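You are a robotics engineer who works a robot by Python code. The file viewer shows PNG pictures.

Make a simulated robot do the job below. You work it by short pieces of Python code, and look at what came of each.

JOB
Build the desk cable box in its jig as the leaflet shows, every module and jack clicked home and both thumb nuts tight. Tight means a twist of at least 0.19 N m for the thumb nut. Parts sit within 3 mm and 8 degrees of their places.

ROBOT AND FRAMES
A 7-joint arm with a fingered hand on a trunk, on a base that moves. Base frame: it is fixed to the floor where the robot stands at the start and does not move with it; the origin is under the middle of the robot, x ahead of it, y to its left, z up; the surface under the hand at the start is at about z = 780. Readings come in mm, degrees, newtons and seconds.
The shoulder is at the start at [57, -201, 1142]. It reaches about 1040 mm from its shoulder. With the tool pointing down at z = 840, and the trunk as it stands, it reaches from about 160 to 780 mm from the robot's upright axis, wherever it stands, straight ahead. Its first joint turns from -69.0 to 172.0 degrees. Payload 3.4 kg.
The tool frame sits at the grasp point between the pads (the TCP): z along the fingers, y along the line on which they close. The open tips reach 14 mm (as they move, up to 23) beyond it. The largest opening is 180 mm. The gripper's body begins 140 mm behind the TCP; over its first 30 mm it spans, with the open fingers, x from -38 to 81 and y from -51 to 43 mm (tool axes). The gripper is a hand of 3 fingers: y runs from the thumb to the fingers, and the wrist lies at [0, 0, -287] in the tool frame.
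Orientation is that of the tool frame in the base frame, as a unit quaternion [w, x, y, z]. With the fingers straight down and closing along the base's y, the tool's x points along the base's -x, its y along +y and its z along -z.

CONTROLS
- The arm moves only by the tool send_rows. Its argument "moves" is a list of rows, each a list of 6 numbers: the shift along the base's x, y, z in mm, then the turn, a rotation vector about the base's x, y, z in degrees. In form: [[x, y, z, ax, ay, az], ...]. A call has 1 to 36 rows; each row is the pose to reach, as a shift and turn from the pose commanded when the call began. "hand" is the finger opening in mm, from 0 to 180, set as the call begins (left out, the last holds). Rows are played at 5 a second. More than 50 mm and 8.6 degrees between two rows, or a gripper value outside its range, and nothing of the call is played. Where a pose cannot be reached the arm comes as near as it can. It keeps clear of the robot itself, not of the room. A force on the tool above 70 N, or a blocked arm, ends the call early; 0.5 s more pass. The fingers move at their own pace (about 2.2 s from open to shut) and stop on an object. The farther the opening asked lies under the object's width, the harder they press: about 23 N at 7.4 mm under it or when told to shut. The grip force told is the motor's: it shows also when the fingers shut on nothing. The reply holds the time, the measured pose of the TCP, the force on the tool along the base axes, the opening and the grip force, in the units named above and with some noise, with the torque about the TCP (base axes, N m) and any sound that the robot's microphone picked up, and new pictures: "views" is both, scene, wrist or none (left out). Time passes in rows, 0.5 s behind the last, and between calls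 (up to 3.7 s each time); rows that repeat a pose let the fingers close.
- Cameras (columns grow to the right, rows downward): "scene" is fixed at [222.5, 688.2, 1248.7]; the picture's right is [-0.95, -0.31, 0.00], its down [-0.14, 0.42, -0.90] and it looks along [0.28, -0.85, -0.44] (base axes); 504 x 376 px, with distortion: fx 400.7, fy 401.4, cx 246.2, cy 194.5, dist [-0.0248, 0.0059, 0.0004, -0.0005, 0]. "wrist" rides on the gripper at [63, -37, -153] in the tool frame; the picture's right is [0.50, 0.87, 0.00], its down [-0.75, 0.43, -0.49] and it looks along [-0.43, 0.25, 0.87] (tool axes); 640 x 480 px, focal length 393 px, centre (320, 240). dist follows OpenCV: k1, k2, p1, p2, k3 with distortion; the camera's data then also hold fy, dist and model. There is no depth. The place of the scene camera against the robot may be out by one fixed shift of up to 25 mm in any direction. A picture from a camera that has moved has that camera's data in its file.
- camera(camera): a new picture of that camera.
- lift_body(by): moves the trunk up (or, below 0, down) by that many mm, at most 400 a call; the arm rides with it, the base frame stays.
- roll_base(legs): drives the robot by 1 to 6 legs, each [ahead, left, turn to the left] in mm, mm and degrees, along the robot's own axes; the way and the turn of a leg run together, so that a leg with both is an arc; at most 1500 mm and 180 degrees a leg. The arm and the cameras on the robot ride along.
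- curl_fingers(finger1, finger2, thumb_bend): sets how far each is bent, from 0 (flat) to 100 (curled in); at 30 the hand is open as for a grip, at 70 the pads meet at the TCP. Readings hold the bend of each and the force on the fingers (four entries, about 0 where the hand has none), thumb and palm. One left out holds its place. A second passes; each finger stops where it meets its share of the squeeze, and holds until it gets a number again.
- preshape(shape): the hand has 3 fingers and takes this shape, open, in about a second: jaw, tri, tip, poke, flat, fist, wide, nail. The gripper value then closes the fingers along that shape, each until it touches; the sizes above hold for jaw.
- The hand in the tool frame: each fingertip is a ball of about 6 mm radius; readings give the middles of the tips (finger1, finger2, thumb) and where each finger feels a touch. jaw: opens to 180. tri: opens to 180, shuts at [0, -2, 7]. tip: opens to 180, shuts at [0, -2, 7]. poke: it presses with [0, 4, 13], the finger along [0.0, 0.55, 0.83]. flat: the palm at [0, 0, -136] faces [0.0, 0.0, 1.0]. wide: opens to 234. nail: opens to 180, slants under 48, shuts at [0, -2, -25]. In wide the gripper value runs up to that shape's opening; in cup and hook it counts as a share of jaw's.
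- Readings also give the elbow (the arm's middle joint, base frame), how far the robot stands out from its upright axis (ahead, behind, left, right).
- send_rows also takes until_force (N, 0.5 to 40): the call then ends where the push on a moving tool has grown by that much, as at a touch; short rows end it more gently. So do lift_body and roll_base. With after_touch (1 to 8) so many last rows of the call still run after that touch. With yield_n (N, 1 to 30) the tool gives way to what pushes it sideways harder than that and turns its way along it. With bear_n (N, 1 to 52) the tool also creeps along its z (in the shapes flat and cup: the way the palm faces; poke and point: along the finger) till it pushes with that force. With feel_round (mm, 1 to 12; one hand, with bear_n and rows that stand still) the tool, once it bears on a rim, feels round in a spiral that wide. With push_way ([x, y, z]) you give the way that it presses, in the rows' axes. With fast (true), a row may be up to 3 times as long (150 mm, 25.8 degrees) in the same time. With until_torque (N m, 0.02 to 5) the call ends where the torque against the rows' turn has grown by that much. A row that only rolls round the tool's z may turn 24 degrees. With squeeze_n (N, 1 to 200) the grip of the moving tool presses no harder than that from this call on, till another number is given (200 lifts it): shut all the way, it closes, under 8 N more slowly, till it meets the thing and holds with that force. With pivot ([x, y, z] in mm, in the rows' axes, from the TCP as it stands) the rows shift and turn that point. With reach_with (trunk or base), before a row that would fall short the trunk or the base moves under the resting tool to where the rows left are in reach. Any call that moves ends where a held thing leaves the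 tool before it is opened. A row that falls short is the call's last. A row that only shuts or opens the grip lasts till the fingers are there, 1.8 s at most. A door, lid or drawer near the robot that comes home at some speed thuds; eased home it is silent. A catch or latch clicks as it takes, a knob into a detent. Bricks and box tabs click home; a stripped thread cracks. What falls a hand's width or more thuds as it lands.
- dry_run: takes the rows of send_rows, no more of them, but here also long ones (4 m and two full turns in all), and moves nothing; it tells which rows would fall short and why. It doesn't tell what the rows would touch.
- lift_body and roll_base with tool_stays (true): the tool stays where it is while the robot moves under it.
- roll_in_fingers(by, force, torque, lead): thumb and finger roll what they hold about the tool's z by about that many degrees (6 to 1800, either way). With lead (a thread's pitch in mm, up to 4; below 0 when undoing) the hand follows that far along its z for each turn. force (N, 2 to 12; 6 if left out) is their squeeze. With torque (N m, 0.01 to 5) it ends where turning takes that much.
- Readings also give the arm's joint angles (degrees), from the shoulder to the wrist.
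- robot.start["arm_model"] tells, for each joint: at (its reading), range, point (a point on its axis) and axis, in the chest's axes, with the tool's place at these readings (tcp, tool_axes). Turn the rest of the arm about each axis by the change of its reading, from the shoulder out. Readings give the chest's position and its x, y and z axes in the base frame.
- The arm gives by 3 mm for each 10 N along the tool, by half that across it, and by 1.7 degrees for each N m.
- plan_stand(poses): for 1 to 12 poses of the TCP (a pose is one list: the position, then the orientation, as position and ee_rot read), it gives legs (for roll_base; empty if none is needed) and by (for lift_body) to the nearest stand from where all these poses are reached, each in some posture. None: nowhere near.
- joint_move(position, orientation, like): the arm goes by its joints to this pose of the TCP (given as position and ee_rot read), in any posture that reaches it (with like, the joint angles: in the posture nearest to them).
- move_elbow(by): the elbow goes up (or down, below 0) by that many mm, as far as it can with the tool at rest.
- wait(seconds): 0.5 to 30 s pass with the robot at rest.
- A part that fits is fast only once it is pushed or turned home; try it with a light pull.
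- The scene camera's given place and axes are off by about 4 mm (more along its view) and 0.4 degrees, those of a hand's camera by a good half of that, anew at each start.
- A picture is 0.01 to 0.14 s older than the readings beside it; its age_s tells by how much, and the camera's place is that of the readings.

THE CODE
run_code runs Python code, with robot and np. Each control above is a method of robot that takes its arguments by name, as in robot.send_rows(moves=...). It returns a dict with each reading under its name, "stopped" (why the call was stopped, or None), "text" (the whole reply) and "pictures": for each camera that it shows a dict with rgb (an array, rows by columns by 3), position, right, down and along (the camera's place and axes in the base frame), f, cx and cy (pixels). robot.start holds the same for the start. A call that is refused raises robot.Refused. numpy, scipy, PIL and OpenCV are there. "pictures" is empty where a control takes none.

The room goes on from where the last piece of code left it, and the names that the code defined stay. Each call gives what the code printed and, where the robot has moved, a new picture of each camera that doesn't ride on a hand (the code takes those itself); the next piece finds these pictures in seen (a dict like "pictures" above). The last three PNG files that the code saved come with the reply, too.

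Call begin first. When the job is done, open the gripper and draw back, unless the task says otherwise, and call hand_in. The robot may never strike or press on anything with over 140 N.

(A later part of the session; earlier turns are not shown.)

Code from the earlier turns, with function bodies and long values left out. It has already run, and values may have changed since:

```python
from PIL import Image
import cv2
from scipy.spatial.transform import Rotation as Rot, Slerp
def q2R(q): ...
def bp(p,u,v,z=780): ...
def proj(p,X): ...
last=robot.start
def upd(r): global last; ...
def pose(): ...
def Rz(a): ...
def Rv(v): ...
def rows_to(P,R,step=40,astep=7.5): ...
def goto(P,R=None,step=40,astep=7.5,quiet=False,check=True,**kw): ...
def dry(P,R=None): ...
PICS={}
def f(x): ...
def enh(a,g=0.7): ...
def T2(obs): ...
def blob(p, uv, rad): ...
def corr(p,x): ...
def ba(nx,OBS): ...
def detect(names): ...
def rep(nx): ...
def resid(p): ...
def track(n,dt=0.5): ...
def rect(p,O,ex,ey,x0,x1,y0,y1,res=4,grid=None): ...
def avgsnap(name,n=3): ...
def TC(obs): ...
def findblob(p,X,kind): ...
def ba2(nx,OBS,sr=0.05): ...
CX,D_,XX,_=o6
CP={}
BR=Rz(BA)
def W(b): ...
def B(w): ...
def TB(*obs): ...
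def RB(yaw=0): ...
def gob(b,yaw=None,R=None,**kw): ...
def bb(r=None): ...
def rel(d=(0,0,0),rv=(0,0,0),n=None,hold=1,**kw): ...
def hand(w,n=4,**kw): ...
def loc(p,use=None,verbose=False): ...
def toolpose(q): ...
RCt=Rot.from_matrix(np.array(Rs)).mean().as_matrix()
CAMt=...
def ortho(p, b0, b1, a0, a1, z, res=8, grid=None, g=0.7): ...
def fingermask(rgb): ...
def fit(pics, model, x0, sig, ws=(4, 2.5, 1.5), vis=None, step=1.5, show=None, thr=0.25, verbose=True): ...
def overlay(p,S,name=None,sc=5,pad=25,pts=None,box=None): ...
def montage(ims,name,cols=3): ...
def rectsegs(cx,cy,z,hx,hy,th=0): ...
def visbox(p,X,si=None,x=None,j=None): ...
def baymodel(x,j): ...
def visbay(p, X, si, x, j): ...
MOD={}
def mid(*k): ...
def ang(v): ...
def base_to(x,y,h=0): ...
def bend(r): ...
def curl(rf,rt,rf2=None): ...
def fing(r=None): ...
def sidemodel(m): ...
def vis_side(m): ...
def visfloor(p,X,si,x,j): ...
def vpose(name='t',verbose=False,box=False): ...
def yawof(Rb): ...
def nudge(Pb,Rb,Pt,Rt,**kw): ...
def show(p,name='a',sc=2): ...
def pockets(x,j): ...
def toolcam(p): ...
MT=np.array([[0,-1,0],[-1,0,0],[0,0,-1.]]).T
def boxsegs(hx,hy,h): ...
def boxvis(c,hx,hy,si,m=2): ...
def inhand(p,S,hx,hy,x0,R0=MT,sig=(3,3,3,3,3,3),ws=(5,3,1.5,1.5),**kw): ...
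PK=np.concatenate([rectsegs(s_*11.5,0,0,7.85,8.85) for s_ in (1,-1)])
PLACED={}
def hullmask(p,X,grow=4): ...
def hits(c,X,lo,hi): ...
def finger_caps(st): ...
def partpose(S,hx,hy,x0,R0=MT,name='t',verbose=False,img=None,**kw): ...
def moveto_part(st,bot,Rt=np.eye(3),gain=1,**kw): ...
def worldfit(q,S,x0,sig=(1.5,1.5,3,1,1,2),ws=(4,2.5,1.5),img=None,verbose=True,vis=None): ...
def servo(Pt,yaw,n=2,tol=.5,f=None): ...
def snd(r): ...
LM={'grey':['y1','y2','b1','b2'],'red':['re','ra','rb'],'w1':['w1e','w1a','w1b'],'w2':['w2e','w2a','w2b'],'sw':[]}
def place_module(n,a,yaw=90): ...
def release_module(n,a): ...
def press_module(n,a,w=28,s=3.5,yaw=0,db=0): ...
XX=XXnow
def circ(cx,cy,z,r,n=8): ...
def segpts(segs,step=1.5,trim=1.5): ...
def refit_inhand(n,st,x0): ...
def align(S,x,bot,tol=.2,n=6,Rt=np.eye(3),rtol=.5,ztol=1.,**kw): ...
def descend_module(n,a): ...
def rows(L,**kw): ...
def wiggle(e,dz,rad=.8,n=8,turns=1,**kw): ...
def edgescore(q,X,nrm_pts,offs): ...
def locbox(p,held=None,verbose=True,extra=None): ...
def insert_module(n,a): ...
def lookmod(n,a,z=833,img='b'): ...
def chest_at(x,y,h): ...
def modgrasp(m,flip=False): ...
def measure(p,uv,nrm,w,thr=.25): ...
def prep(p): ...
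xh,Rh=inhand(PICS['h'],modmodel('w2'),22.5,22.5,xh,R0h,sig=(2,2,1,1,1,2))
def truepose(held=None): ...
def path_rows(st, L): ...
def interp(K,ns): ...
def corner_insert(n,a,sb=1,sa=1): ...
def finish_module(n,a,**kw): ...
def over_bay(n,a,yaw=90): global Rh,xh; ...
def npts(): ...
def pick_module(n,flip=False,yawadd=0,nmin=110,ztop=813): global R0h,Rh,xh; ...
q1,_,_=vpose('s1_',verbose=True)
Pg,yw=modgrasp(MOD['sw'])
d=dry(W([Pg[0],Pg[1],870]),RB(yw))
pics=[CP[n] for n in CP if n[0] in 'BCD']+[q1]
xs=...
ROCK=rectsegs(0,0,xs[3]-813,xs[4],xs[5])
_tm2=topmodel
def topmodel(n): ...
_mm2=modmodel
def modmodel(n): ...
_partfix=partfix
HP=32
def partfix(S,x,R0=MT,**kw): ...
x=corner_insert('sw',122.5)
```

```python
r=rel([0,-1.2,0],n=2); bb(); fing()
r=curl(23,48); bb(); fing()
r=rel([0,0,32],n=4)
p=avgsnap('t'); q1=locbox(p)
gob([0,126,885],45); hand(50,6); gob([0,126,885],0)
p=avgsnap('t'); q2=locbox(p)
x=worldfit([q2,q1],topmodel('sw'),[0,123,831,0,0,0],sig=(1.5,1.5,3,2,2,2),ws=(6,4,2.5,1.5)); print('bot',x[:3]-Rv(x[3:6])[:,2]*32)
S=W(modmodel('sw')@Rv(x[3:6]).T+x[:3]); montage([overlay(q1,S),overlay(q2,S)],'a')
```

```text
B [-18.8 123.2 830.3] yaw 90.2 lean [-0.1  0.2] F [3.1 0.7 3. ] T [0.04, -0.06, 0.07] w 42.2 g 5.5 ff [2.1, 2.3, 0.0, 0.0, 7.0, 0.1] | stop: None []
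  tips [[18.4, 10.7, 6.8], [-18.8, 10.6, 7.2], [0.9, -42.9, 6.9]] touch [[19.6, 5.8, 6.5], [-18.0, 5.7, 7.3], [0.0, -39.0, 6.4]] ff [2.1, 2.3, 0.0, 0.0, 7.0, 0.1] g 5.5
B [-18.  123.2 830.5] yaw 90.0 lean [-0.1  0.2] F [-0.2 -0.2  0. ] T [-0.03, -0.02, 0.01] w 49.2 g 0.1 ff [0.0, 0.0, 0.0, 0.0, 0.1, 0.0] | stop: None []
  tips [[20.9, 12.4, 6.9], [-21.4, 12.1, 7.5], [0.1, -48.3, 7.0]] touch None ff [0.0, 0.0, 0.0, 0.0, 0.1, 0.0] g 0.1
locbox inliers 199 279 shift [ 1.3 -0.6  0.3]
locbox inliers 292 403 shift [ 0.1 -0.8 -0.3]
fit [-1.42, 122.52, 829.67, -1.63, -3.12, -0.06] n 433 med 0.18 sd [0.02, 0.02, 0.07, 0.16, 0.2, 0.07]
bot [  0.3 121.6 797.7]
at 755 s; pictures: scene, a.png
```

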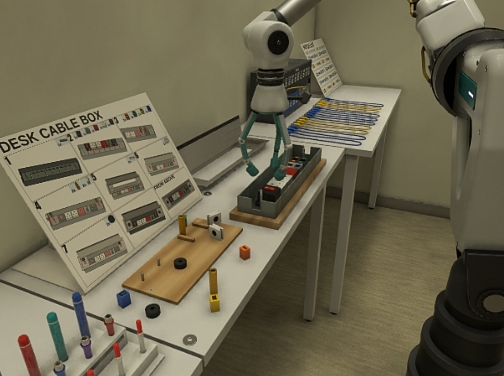

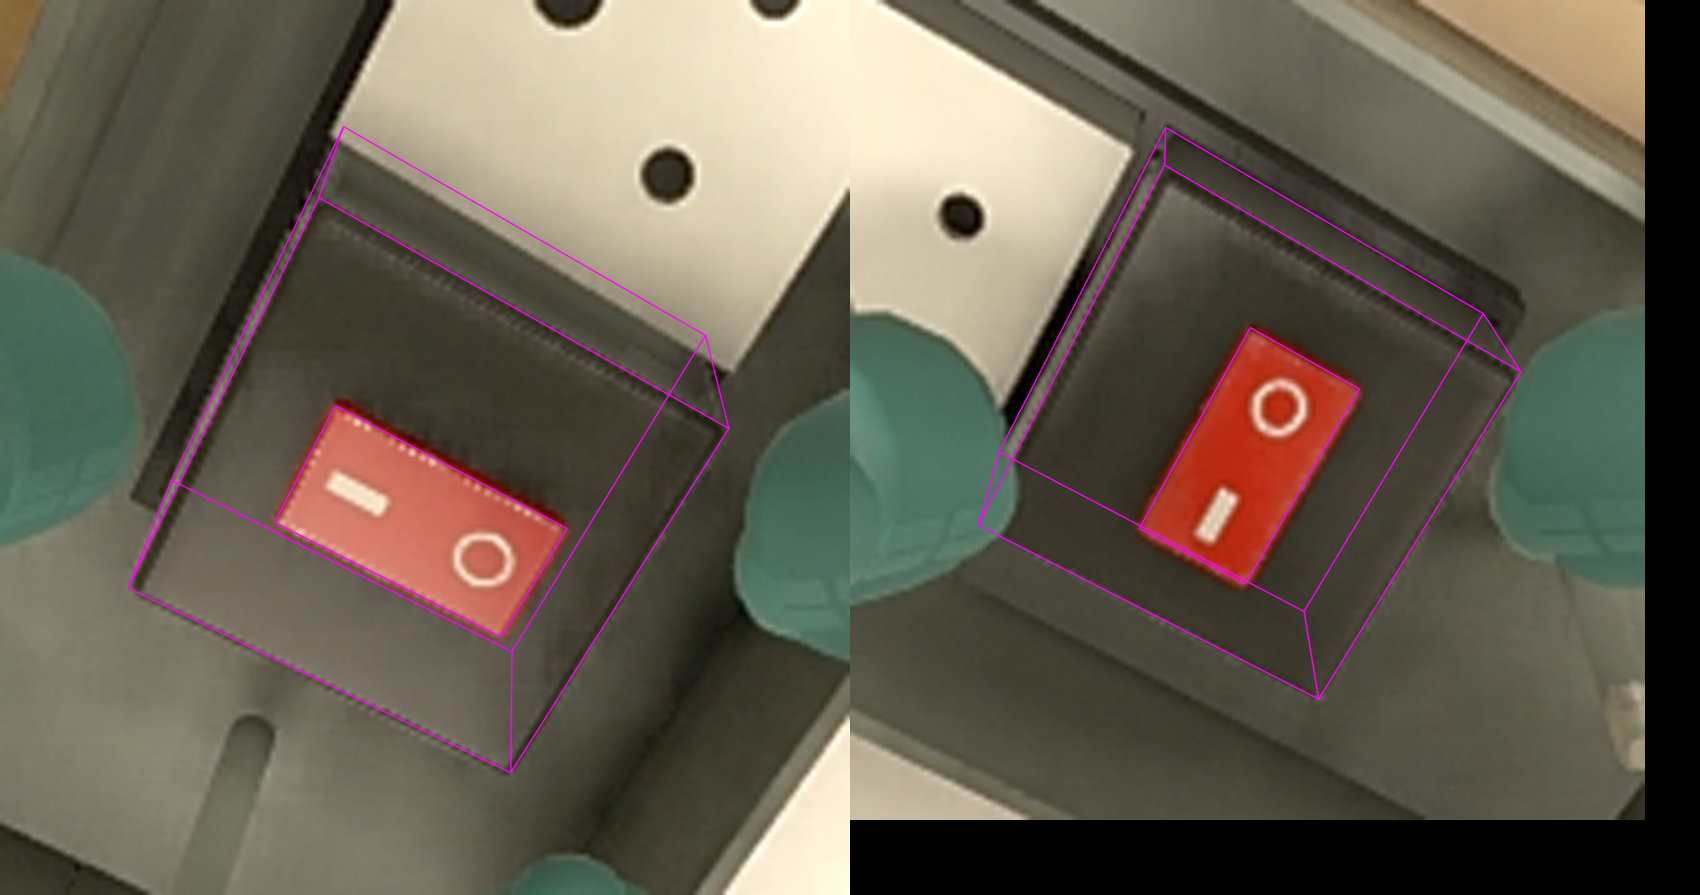

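```python
print(press_module('sw',122.5,s=3.5,db=-0.5))
```

```text
servo [ -0.4 126.5 848.9]
B [ -0.3 127.9 844.4] yaw -0.3 lean [0.1 0.1] F [-0.2 -0.3  2.5] T [0.02, -0.01, 0.01] w 27.5 g 0.0 ff [0.0, 1.5, 0.0, 0.0, 0.1, 0.0] | stop: stopped in row 6: the force on the tool changed by as much as was asked; the commanded pose now lies on the row's line, as far along as the tool got []
  tips [[18.2, 10.3, 8.9], [-17.8, 10.3, 7.5], [0.1, -21.4, 7.8]] touch [None, [-19.1, 7.7, 15.0], None] ff [0.0, 1.5, 0.0, 0.0, 0.1, 0.0] g 0.0
  z 842.9 [-0.2 -0.2  1.4] []
  z 842.5 [1.5 0.2 5.2] []
  z 841.1 [0.9 0.4 4. ] []
  z 840.7 [ 0.9 -0.5  6.8] []
  z 840.4 [ 0.3 -1.2  6.9] []
  z 839.9 [ 0.2 -1.4 12.3] []
  z 839.4 [ 0.5 -1.9 13.5] []
  z 836.9 [ 0.3 -1.2 11.2] []
  z 835.3 [ 0.1 -3.1 11.2] ['heard: snap']
  z 835.0 [-0.1 -2.8 14.6] []
fit [-0.52, 121.34, 827.4, -1.68, 7.17, 0.26] n 155 med 0.19 sd [0.12, 0.06, 0.45, 0.38, 0.38, 0.12]
True
at 773 s; pictures: scene, a.png
```

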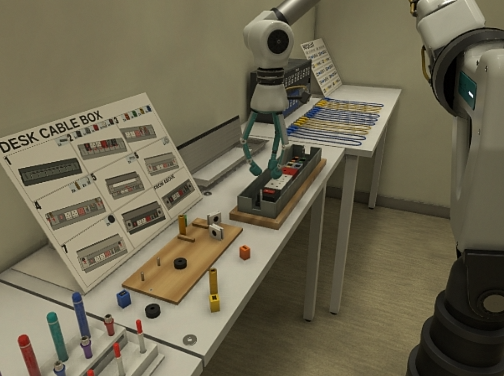

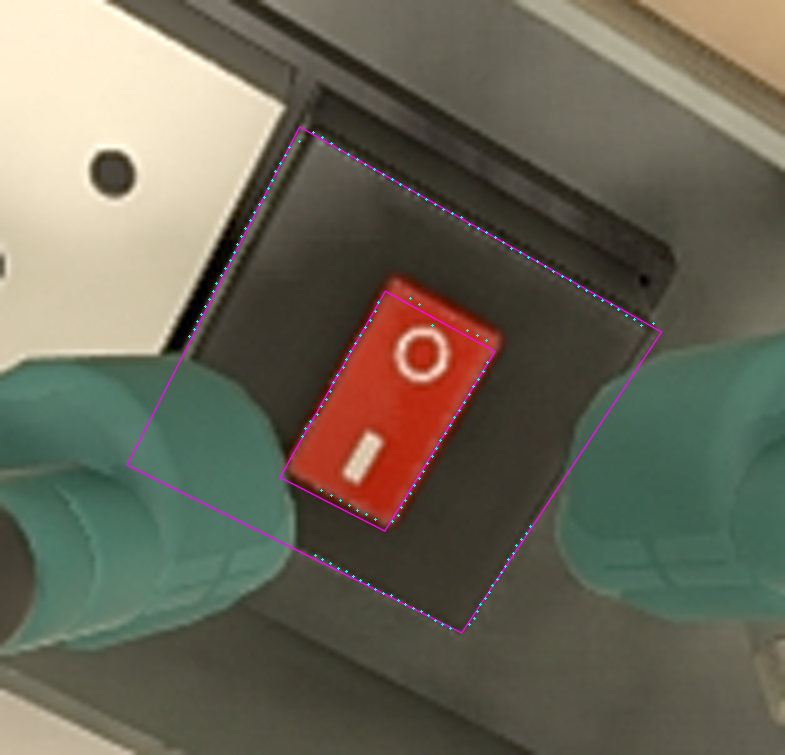

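```python
gob([0,110,930],0); hand(180,8)
VV=[]
for i,(b,a,yaw) in enumerate(((20,110,-10),(0,90,80),(-20,40,170),(-20,-90,170),(0,-90,80),(20,-80,-10),(0,-60,240))):
    gob([b,a,925],yaw); p=avgsnap('V%d'%i); q=locbox(p); CP['V%d'%i]=q; VV.append(q)
SEAT={}
for a,(z,n) in PLACED.items():
    print(n,end=' '); SEAT[n]=worldfit(VV,topmodel(n),[0,a,822,0,0,0],sig=(1,1,1,1,1,1),ws=(2.5,1.5))
montage([ortho(VV[1],-55,55,-20,210,822,6),ortho(VV[4],-55,55,-210,20,822,6)],'a',1)
```

```text
locbox inliers 423 567 shift [ 0.8 -0.8 -0.6]
locbox inliers 411 541 shift [ 0.3 -0.2 -0.4]
locbox inliers 578 747 shift [ 0.5  0.2 -0.6]
locbox inliers 529 637 shift [-0.4 -0.5 -1.6]
locbox inliers 711 935 shift [-0.7 -0.8 -0.1]
locbox inliers 570 720 shift [-0.1 -0.5 -0.9]
locbox inliers 444 582 shift [ 0.2  0.4 -0.9]
black fit [-0.05, -123.19, 821.07, -0.17, 0.03, 0.03] n 1617 med 0.23 sd [0.01, 0.01, 0.03, 0.08, 0.13, 0.04]
grey fit [-0.02, -74.06, 821.3, -0.08, -0.02, 0.85] n 1844 med 0.17 sd [0.01, 0.01, 0.02, 0.07, 0.1, 0.03]
red fit [-0.01, -24.33, 822.14, -1.01, 0.0, 0.18] n 1192 med 0.22 sd [0.01, 0.01, 0.03, 0.1, 0.13, 0.04]
w2 fit [-0.01, 24.57, 822.15, -0.53, 0.08, -0.19] n 1302 med 0.23 sd [0.01, 0.01, 0.03, 0.08, 0.12, 0.04]
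w1 fit [0.02, 73.58, 822.46, -0.43, -0.16, -0.24] n 1136 med 0.20 sd [0.01, 0.02, 0.03, 0.07, 0.12, 0.04]
sw fit [-0.0, 122.49, 821.47, -1.11, 0.4, -0.04] n 861 med 0.32 sd [0.02, 0.02, 0.05, 0.11, 0.18, 0.07]
at 800 s; pictures: scene, a.png
```

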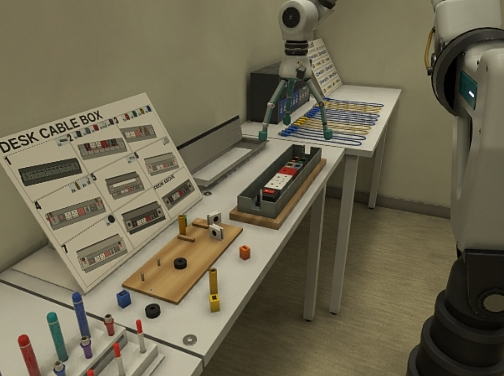

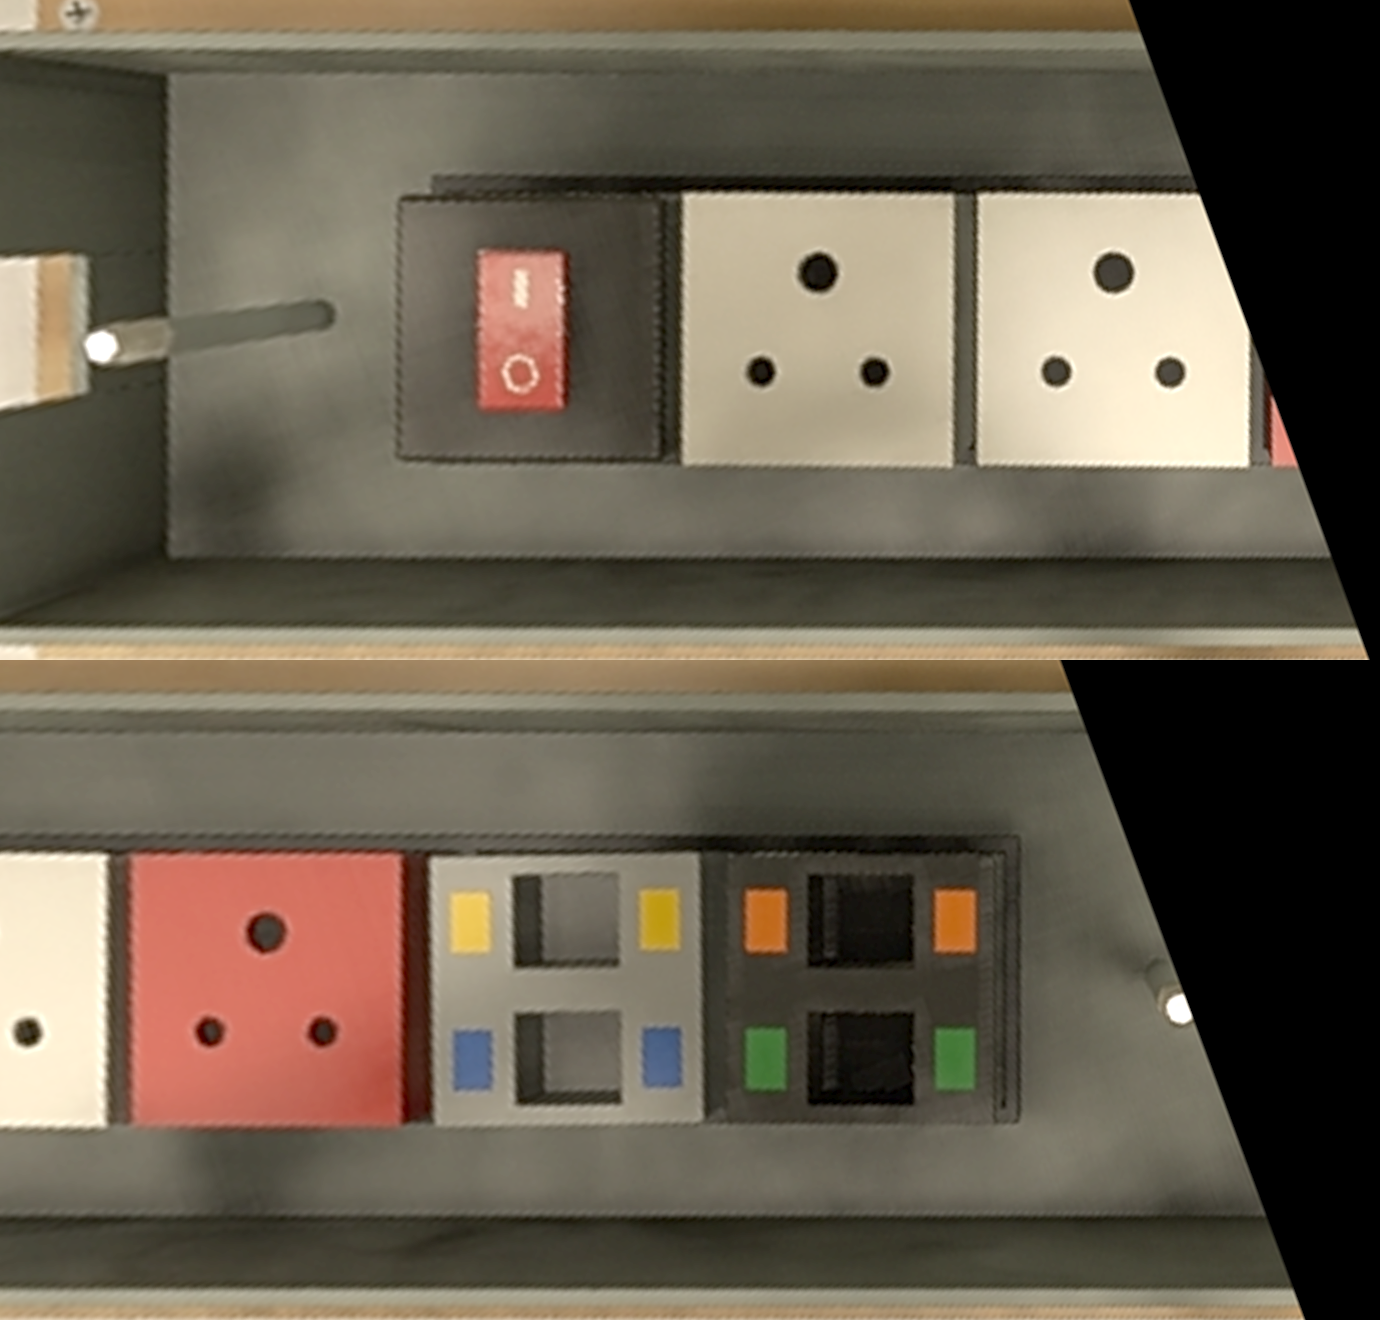

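```python
ORD=['black','grey','red','w2','w1','sw']
TM={n:topmodel(n) for n in ORD}
RIM=np.concatenate([rectsegs(0,0,839.05,47.8,205.0),rectsegs(0,0,838.93,45.19,202.24)])
JIG=None
raw=[]
for i in range(7):
    q=corr(PICS['V%d'%i],CX); q['position']=VV[i]['position']; q.pop('mask',None); raw.append(q)
def jm(x,j):
    S=[RIM]+[TM[n]@Rv(x[28+6*k+3:28+6*k+6]).T+x[28+6*k:28+6*k+3] for k,n in enumerate(ORD)]
    C=raw[j]['position']; return (W(np.concatenate(S))-C-x[4*j:4*j+3])@Rz(x[4*j+3])+C
def jv(p,X,si,x,j):
    Xb=B(X); return visbox(p,X)&~((si<8)&(abs(Xb[:,0])<16))
x0=np.r_[np.zeros(28),np.concatenate([SEAT[n] for n in ORD])]
x=fit(raw,jm,x0,np.r_[np.tile([.8,.8,.8,.12],7),np.ones(36)],ws=(2,1.5),vis=jv,step=3,verbose=False)
print(np.round(x[:28].reshape(7,4),2).tolist())
for k,n in enumerate(ORD): SEAT[n]=x[28+6*k:34+6*k]; print(n,np.round(SEAT[n],2).tolist())
for j in range(7):
    q=raw[j]; q['position']=q['position']+x[4*j:4*j+3]
    for k in ('right','down','along'): q[k]=Rz(x[4*j+3])@q[k]
m=SEAT['grey']
def pv(p,X,si,x,j):
    c=B(p['position']);Xb=B(X); n=np.array([[0,-1],[1,0],[0,1],[-1,0]])[si%4]
    t=(m[2]-Xb[:,2])/(c[2]-Xb[:,2]); Y=Xb+(c-Xb)*t[:,None]-m[:3]
    return (abs(Y[:,1])<8)&(abs(abs(Y[:,0])-11.5)<7)&(((c-Xb)[:,:2]*n).sum(1)/(c[2]-Xb[:,2])>.12)
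fit(raw,lambda x,j:W((PK+[0,0,-x[0]])@Rv(m[3:]).T+m[:3]),[14],[4],ws=(5,3,1.5),vis=pv,step=1)
JK={}
for n,c0,th,ns in (('green',(145.5,289.3),0,('A2','A3','E4','E6','E5','E3')),('orange',(-37.7,349.2),0,('A2','E4','E6','E5','E3'))):
    pics=[CP[k] for k in ns]
    montage([ortho(p,c0[0]-20,c0[0]+20,c0[1]-20,c0[1]+20,805,10,5) for p in pics],n,3)
```

```text
[[-0.21, 0.28, -0.04, -0.08], [0.25, 1.34, 0.17, -0.04], [0.05, 0.3, 0.59, -0.05], [0.24, 0.7, 0.73, -0.03], [0.23, 1.26, 0.3, 0.0], [0.11, 0.48, 0.42, -0.1], [-0.05, 0.46, 0.26, 0.06]]
black [-0.01, -122.43, 822.03, 0.15, -0.27, 0.0]
grey [-0.03, -73.45, 822.19, 0.12, -0.2, 0.84]
red [0.05, -23.77, 823.0, -1.3, 0.05, 0.17]
w2 [0.05, 25.1, 822.95, -0.9, 0.02, -0.23]
w1 [0.06, 74.12, 823.07, -0.83, -0.21, -0.19]
sw [0.06, 122.5, 822.27, -1.07, 0.44, -0.21]
fit [14.63] n 177 med 0.31 sd [0.1]
at 800 s; pictures: green.png, orange.png
```

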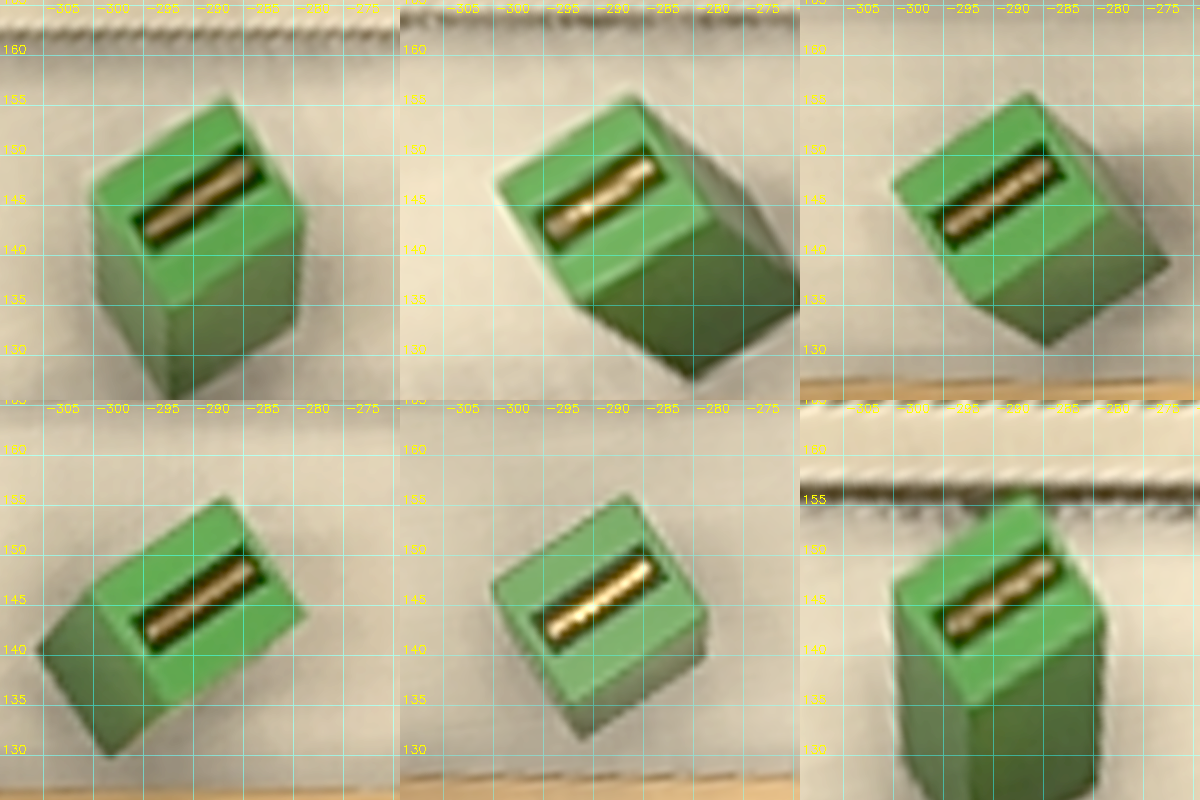

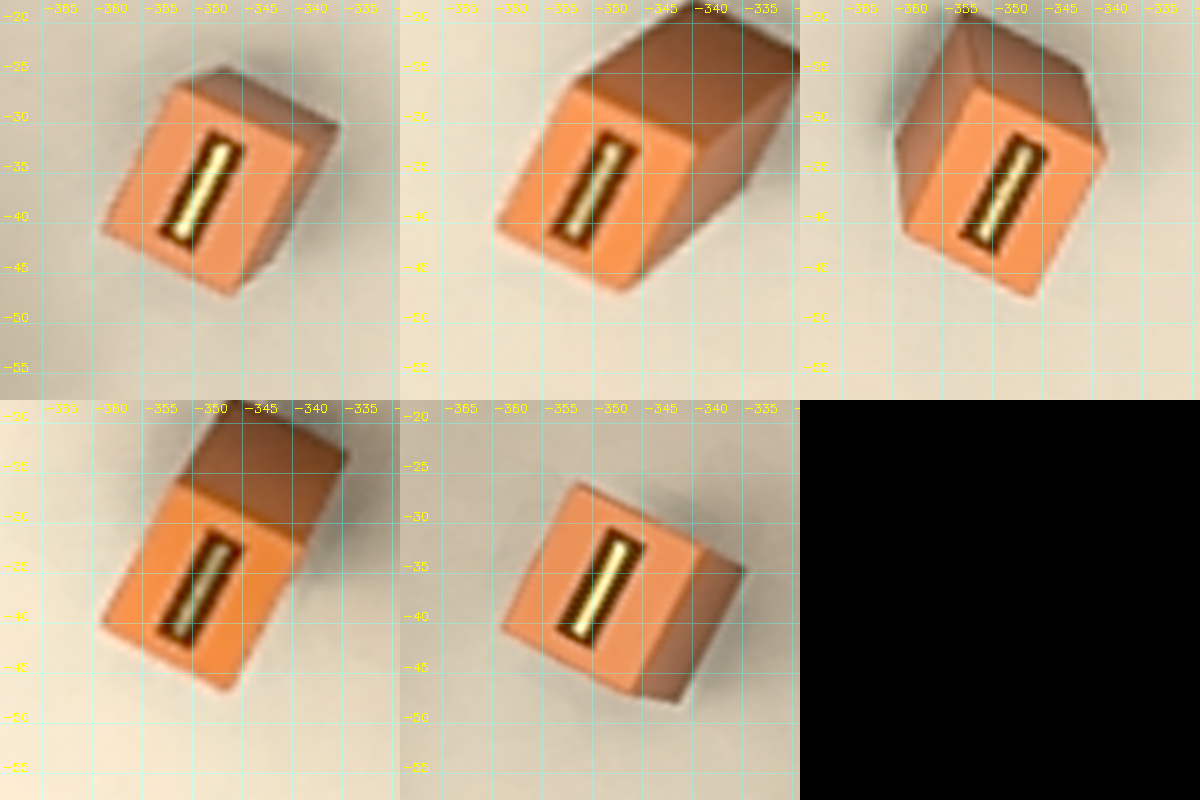

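```python
def boxfit(pics,x0,sig,extra=None,ws=(3,2,1.5),img=None,verbose=True):
    # x: b,a,yaw,ztop,hx,hy,h
    def loc_(x):
        S=boxsegs(x[4],x[5],x[6]); return S if extra is None else np.concatenate([S,extra])
    md=lambda x,j:W(loc_(x)@Rz(x[2]).T+[x[0],x[1],x[3]])
    vis=lambda p,X,si,x,j:boxvis(Rz(-x[2])@(B(p['position'])-[x[0],x[1],x[3]]),x[4],x[5],si,8)
    x=fit(pics,md,x0,sig,ws=ws,vis=vis,step=1,verbose=verbose)
    S=md(x,0); boxfit.im=overlay(pics[0],S[vis(pics[0],None,np.arange(len(S)),x,0)],img,sc=8,pad=15,pts=fit.data[0][2])
    return x
ims_=[]
for n,c0,ns in (('green',(145.3,289,34.4),('E4','A2','A3','E6','E5','E3')),('orange',(-37,349.3,64.5),('E4','A2','E6','E5','E3'))):
    x=boxfit([CP[k] for k in ns],np.r_[c0,805,7.25,8.25,24],[2,2,4,2,1,1,2]); JK[n]=x[:3]; ims_.append(boxfit.im)
for n,c0 in (('yellow',(-52,506)),('blue',(95,562))):
    ims_+=[ortho(CP[k],c0[0]-20,c0[0]+20,c0[1]-20,c0[1]+20,805,10,5) for k in ('E0','E1')]
montage(ims_,'a',3)
gob([0,0,930],90); hand(40,6); base_to(15,215)
```

```text
fit [145.75, 289.42, 33.7, 804.49, 7.26, 8.37, 23.49] n 764 med 0.19 sd [0.02, 0.02, 0.15, 0.07, 0.02, 0.02, 0.1]
fit [-36.56, 348.91, 63.28, 805.93, 7.32, 8.3, 23.84] n 581 med 0.19 sd [0.02, 0.02, 0.14, 0.08, 0.02, 0.02, 0.13]
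base [17.9, 205.2, 0.0] None [  1.4  38.7 922.3]
at 807 s; pictures: scene, a.png
```

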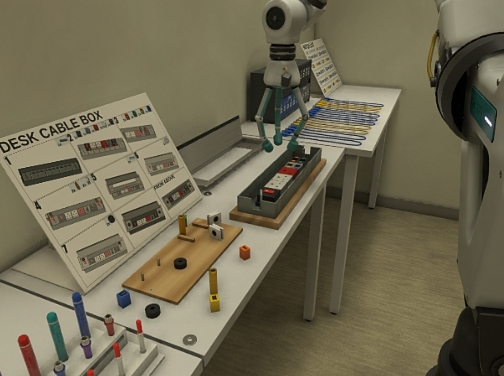

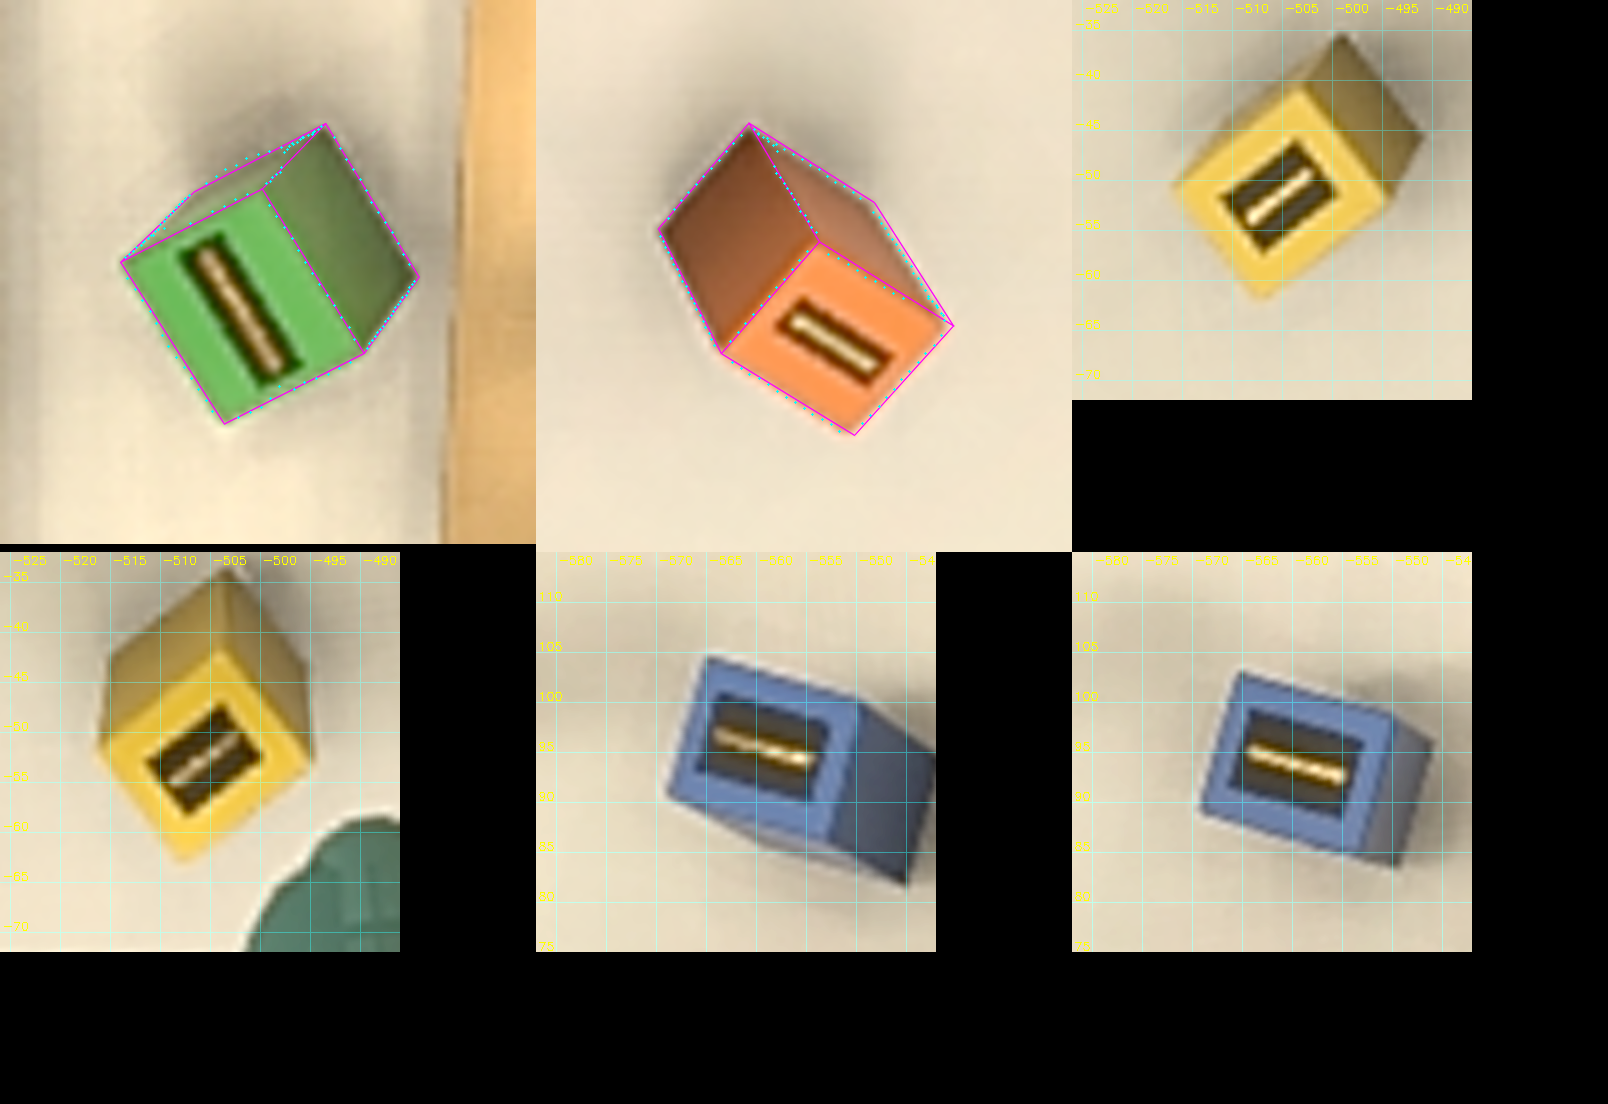

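```python
for k in list(XX):
    if k[0]!='s': XX.pop(k)
JK['yellow']=np.array([-52,505.5,38.7]); JK['blue']=np.array([94.5,559,-16.7])
def vpose(name='t',verbose=False):
    p=avgsnap(name); Rc=np.stack([p['right'],p['down'],p['along']],1); Rt=Rc@RCt.T
    pp=dict(p); pp['position']=(p['position']+np.array(p['state']['position'])+Rt@CAMt)/2
    q=loc(pp,verbose=verbose); q['state']=p['state']; CP[name]=q
    P,R=toolpose(q); return q,B(P),BR.T@R
SJ=boxsegs(7.25,8.25,24)
def inl(p=None):
    return npts()
def jackgrasp(x,flip=False):
    th=x[2]+(180 if flip else 0)
    return np.r_[x[:2]-2.2*np.array([np.cos(np.radians(th)),np.sin(np.radians(th))]),807.3],90+th
def pick_jack(n,flip=False,w=32):
    global xh,R0h
    m=JK[n]; Pg,yw=jackgrasp(m,flip)
    gob([Pg[0],Pg[1],900],yw); hand(w,4); gob([Pg[0],Pg[1],832],yw,step=20)
    q,Pb,Rb=vpose(verbose=True)
    x=boxfit([q],np.r_[m,805,7.25,8.25,24],[2,2,4,.02,.02,.02,.02],ws=(5,3,1.5),img='c')
    if npts()<60 or abs(x[:3]-m).max()>3.5: print('part not where expected'); return False
    Pg,yw=jackgrasp(x[:3],flip)
    r=nudge(Pb,Rb,Pg,BR.T@RB(yw),until_force=2.5,squeeze_n=12); bb()
    if r['stopped']: fing(); return False
    for i in range(3):
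        q,Pb,Rb=vpose(); x=boxfit([q],x,[2,2,4,.02,.02,.02,.02],ws=(4,2,1.5),verbose=False); Pg,yw=jackgrasp(x[:3],flip); print(Pb-Pg,npts())
        if npts()<45: print('part moved'); return False
        if abs(Pb-Pg).max()<.9 or i==2: break
        nudge(Pb,Rb,Pg,BR.T@RB(yw),until_force=2.5)
    r=hand(0,8,squeeze_n=12); bb(); fing()
    if r['gripper_width']<8: return False
    R0h=MT
    Rm=Rb.T@Rz(x[2]+(180 if flip else 0)); xh=np.r_[Rb.T@(np.r_[x[:2],805]-Pb),Rot.from_matrix(Rm@R0h.T).as_rotvec(degrees=True)]; print('expected',np.round(xh,2).tolist())
    r=rel([0,0,15],n=3); r=rel([0,0,75],n=4); bb(); fing()
    p=avgsnap('h'); xh,Rh=inhand(p,SJ,7.25,8.25,xh,R0h,sig=(2,2,.3,2,2,5),ws=(6,4,2.5,1.5)); Image.fromarray(inhand.im).save('b.png')
    return True
gob([100,250,930],120)
print(pick_jack('green'))
```

```text
fit [145.75, 289.42, 33.7, 805.0, 7.25, 8.25, 24.0] n 0 med nan sd [2.0, 2.0, 4.0, 0.02, 0.02, 0.02, 0.02]
part not where expected
False
at 812 s; pictures: scene, c.png
```

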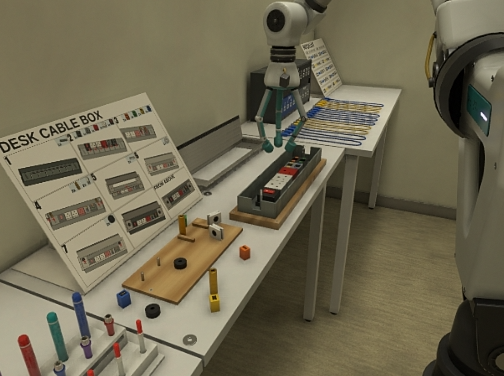

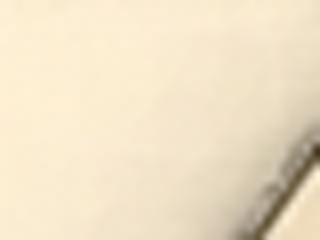

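```python
print(last['text']); bb()
print(rows_to(W([100,250,930]),RB(120))[-1])
dry(W([100,250,930]),RB(120))
show(CP['t'],'a',1)
```

```text
time_s: 812.2
position: [434.1, -250.5, 919.8]
ee_rot: [-0.016, 0.785, 0.619, 0.014]
force: [0.0, 0.2, -0.4]
mean force: [-0.06, -0.3, -0.05]
torque: [0.01, 0.02, -0.04]
gripper_width: 33.0
grasp_force: 0.0
shape: jaw
bend: [63.0, 63.0, 63.0]
finger forces: [0.0, 0.0, 0.0, 0.0, 0.0, 0.0]
fingertips: [[19.8, 12.2, 7.3], [-18.7, 11.1, 6.9], [0.2, -22.3, 6.6]]
joint angles: [-4.6, 146.3, -32.4, 111.4, -27.7, 44.1, 173.3]
elbow: [159.7, -223.6, 1444.3]
trunk travel left (down, up): [-255.0, 287.0]
robot x, y, heading: [14.3, 207.9, -0.1]
stands out: [472.0, 274.0, 267.0, 585.0]
chest position: [54.5, 200.1, 1148.7]
chest axes: [[0.9927, 0.002, -0.1202], [-0.0014, 1.0, 0.0054], [0.1202, -0.0052, 0.9927]]
B [  4.8  40.2 919.8] yaw -96.6 lean [-0.2  2.4] F [-0.   0.2 -0.4] T [0.01, 0.02, -0.04] w 33.0 g 0.0 ff [0.0, 0.0, 0.0, 0.0, 0.0, 0.0] | stop: None []
[np.float64(119.56608587179551), np.float64(196.93969617077352), np.float64(10.200000000000045), np.float64(-0.8519690293674007), np.float64(3.0960264826377055), np.float64(-143.34296405879414)]
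would fall short: row 1, 2, 3, 4, 5, 6, 7, 8, 9, 10, 11, 12, 13, 14, 15, 16, 17, 18, 19, 20 (row 1: joint 2, 7 at its end (1 is at the shoulder); short by 11.0 mm and 6.0 degrees; another posture of the arm reaches the last pose; with reach_with the robot looks for a place from which the rows are in reach)
fingertips at the last pose, as now bent (base frame): [[550.0, -72.0, 924.0], [536.0, -36.0, 924.0], [574.0, -40.0, 924.0]]
at 812 s; pictures: scene, a.png
```

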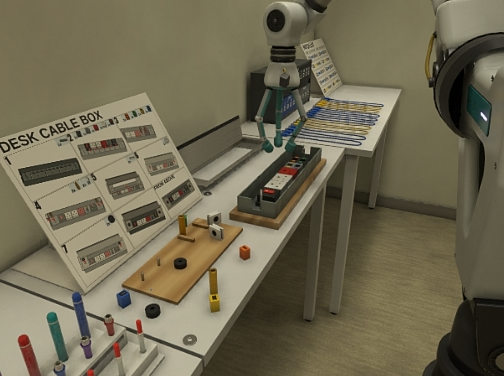

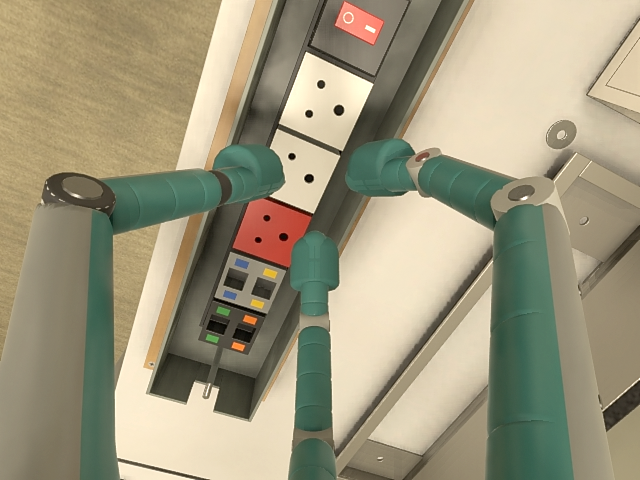

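```python
_goto=goto
def goto(P,R=None,step=40,astep=7.5,quiet=True,tol=8,**kw):
    P=np.array(P,float); p,Rc=pose()
    if R is None: R=Rc
    rv=Rot.from_matrix(R@Rc.T).as_rotvec(degrees=True); j7=last['joint angles'][6]
    if abs(j7-rv[2])>160 and abs(j7-(rv[2]-360*np.sign(rv[2])))<abs(j7-rv[2])-10:
        tot=rv[2]-360*np.sign(rv[2])
        r=_goto(p,Rz(tot/2)@Rc,step,astep,quiet=True)
    r=_goto(P,R,step,astep,quiet=quiet,**kw)
    if not r['stopped']:
        e=np.linalg.norm(np.array(r['position'])-P); er=np.degrees(Rot.from_matrix(R@q2R(r['ee_rot']).T).magnitude())
        if e>tol or er>3: print(r['text']); raise Exception('fell short %.1f mm %.1f deg'%(e,er))
    return r
r=rel([0,0,0],(0,0,90)); bb(); print(r['joint angles'])
gob([0,40,930],90); bb(); print(last['joint angles'],last['elbow'])
dry(W([145,289,807]),RB(124))
```

```text
B [  3.5  44.4 919.9] yaw -6.5 lean [-2.4  0.2] F [ 0.2 -0.2  0.2] T [0.02, 0.0, -0.01] w 33.0 g 0.2 ff [0.1, 0.0, 0.0, 0.0, 0.1, 0.0] | stop: None []
[0.2, 129.2, -17.8, 107.0, -54.1, 61.4, 106.1]
B [  1.1  40.5 929.1] yaw 89.9 lean [-0.   0.3] F [-0.5  0.5  0.7] T [0.01, -0.01, 0.02] w 33.0 g 0.1 ff [0.0, 0.1, 0.0, 0.1, 0.0, 0.0] | stop: None []
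[10.4, 114.1, -12.5, 107.2, -68.9, 75.4, 18.0] [93.7, -347.2, 1298.0]
every row is in reach
fingertips at the last pose, as now bent (base frame): [[601.0, -43.0, 802.0], [584.0, -8.0, 802.0], [622.0, -10.0, 802.0]]
at 819 s; pictures: scene
```

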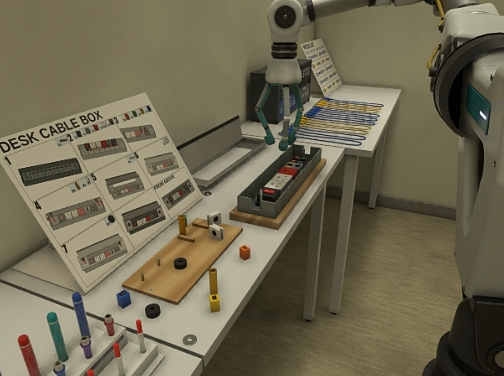

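```python
gob([100,250,930],120)
print(pick_jack('green'))
```

```text
fit [144.11, 289.57, 34.12, 805.0, 7.29, 8.26, 24.0] n 127 med 0.17 sd [0.04, 0.03, 0.24, 0.02, 0.02, 0.02, 0.02]
B [142.7 287.1 807.8] yaw 124.1 lean [-0.3 -0. ] F [ 0.4  0.2 -0.4] T [-0.02, -0.01, 0.01] w 33.0 g 0.0 ff [0.0, 0.0, 0.0, 0.0, 0.0, 0.0] | stop: None []
[-0.4 -0.8  0.6] 124
B [142.5 287.1 807.7] yaw 124.1 lean [-0.3 -0. ] F [-0.   0.1 -0.2] T [0.01, 0.02, 0.01] w 16.6 g 11.5 ff [4.3, 9.3, 0.0, 0.0, 11.5, 0.1] | stop: None []
  tips [[5.2, 3.9, 5.7], [-11.9, 6.4, 6.1], [0.0, -12.8, 6.3]] touch [[1.4, 0.5, 6.1], [-8.9, 2.6, 5.8], [-2.3, -10.0, 5.4]] ff [4.3, 9.3, 0.0, 0.0, 11.5, 0.1] g 11.5
expected [-0.43, -2.99, 2.9, 0.22, 0.02, -0.21]
B [143.1 288.4 896.4] yaw 124.1 lean [-0.2 -0.1] F [-0.   0.3 -0.2] T [0.02, 0.04, 0.0] w 16.4 g 11.1 ff [3.2, 11.2, 0.0, 0.0, 13.1, 0.0] | stop: None []
  tips [[6.1, 1.3, 6.3], [-10.7, 4.6, 6.1], [0.1, -14.2, 6.0]] touch [[2.3, 0.1, 6.1], [-9.0, 0.9, 6.4], [-1.4, -10.9, 5.9]] ff [3.2, 11.2, 0.0, 0.0, 13.1, 0.0] g 11.1
fit [1.76, -6.98, 2.94, -14.27, -6.99, -0.45] n 32 med 0.25 sd [0.15, 0.11, 0.29, 0.73, 1.66, 0.63]
True
at 833 s; pictures: scene, c.png, b.png
```

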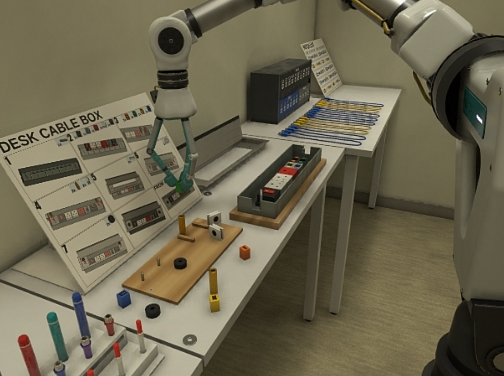

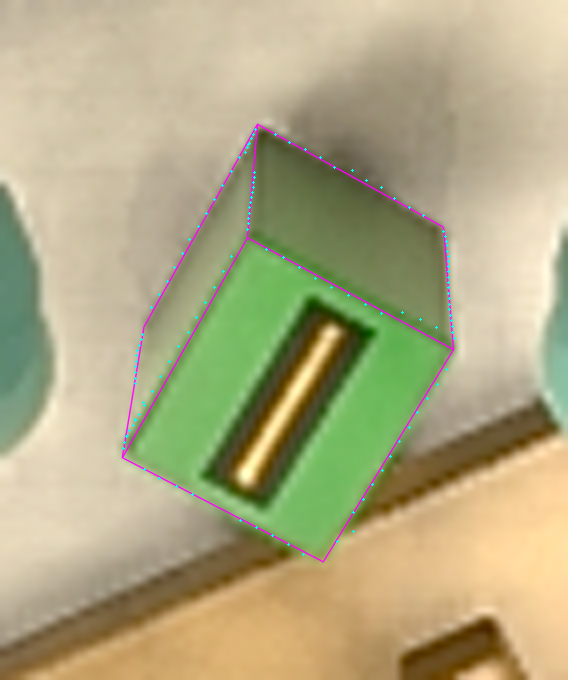

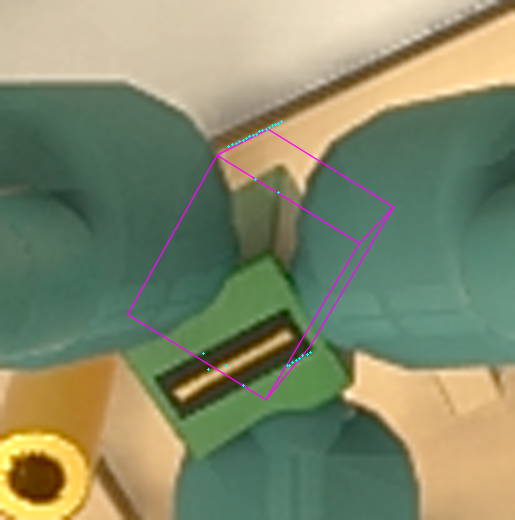

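```python
SLOT={'green':rectsegs(0,0,0.1,2.1,7.0)}
def jmodel(n): return np.concatenate([SJ,SLOT[n]])
p1=PICS['h']; upd(robot.wait(seconds=3)); p2=avgsnap('h'); fing()
t=toolcam(p2)
c_=[bp(t,u,v,2.9) for u,v in ((280,200),(340,250))]
ims_=[]
for p in (p1,p2):
    best=None
    for rz in (25,35,45):
        x,_=inhand(p,jmodel('green'),7.25,8.25,[-5.5,-4,2.9,0,0,rz],MT,sig=(3,3,.3,3,3,10),ws=(8,5,3,1.5))
    ims_.append(inhand.im)
montage(ims_+[cv2.resize(enh(p2['rgb'][150:290,250:390]),None,fx=5,fy=5,interpolation=cv2.INTER_CUBIC)],'a')
```

```text
tips [[6.3, 3.5, 6.3], [-11.4, 5.8, 6.1], [0.1, -14.2, 6.0]] touch [[1.8, 0.3, 5.7], [-9.9, 2.7, 6.0], [-1.9, -11.3, 5.8]] ff [2.4, 11.6, 0.0, 0.0, 13.1, 0.0] g 12.0
fit [-5.79, -4.0, 2.75, -1.78, 2.62, 30.83] n 48 med 0.20 sd [0.16, 0.07, 0.29, 0.36, 0.72, 0.65]
fit [-5.65, -4.07, 2.84, -0.53, 0.84, 32.84] n 34 med 0.25 sd [0.17, 0.11, 0.3, 0.87, 2.27, 0.84]
fit [-5.66, -4.11, 2.86, -1.47, 1.34, 32.9] n 41 med 0.17 sd [0.16, 0.07, 0.3, 0.35, 0.68, 0.7]
fit [-5.7, -3.76, 2.68, -1.27, 2.37, 31.88] n 48 med 0.31 sd [0.16, 0.08, 0.29, 0.39, 0.67, 0.66]
fit [-5.54, -3.96, 2.82, -0.42, 1.1, 34.14] n 32 med 0.30 sd [0.17, 0.12, 0.3, 0.95, 2.25, 0.89]
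fit [-4.58, -4.83, 2.87, -3.44, -1.25, 36.2] n 40 med 0.35 sd [0.17, 0.09, 0.3, 0.34, 0.53, 0.53]
at 837 s; pictures: scene
```

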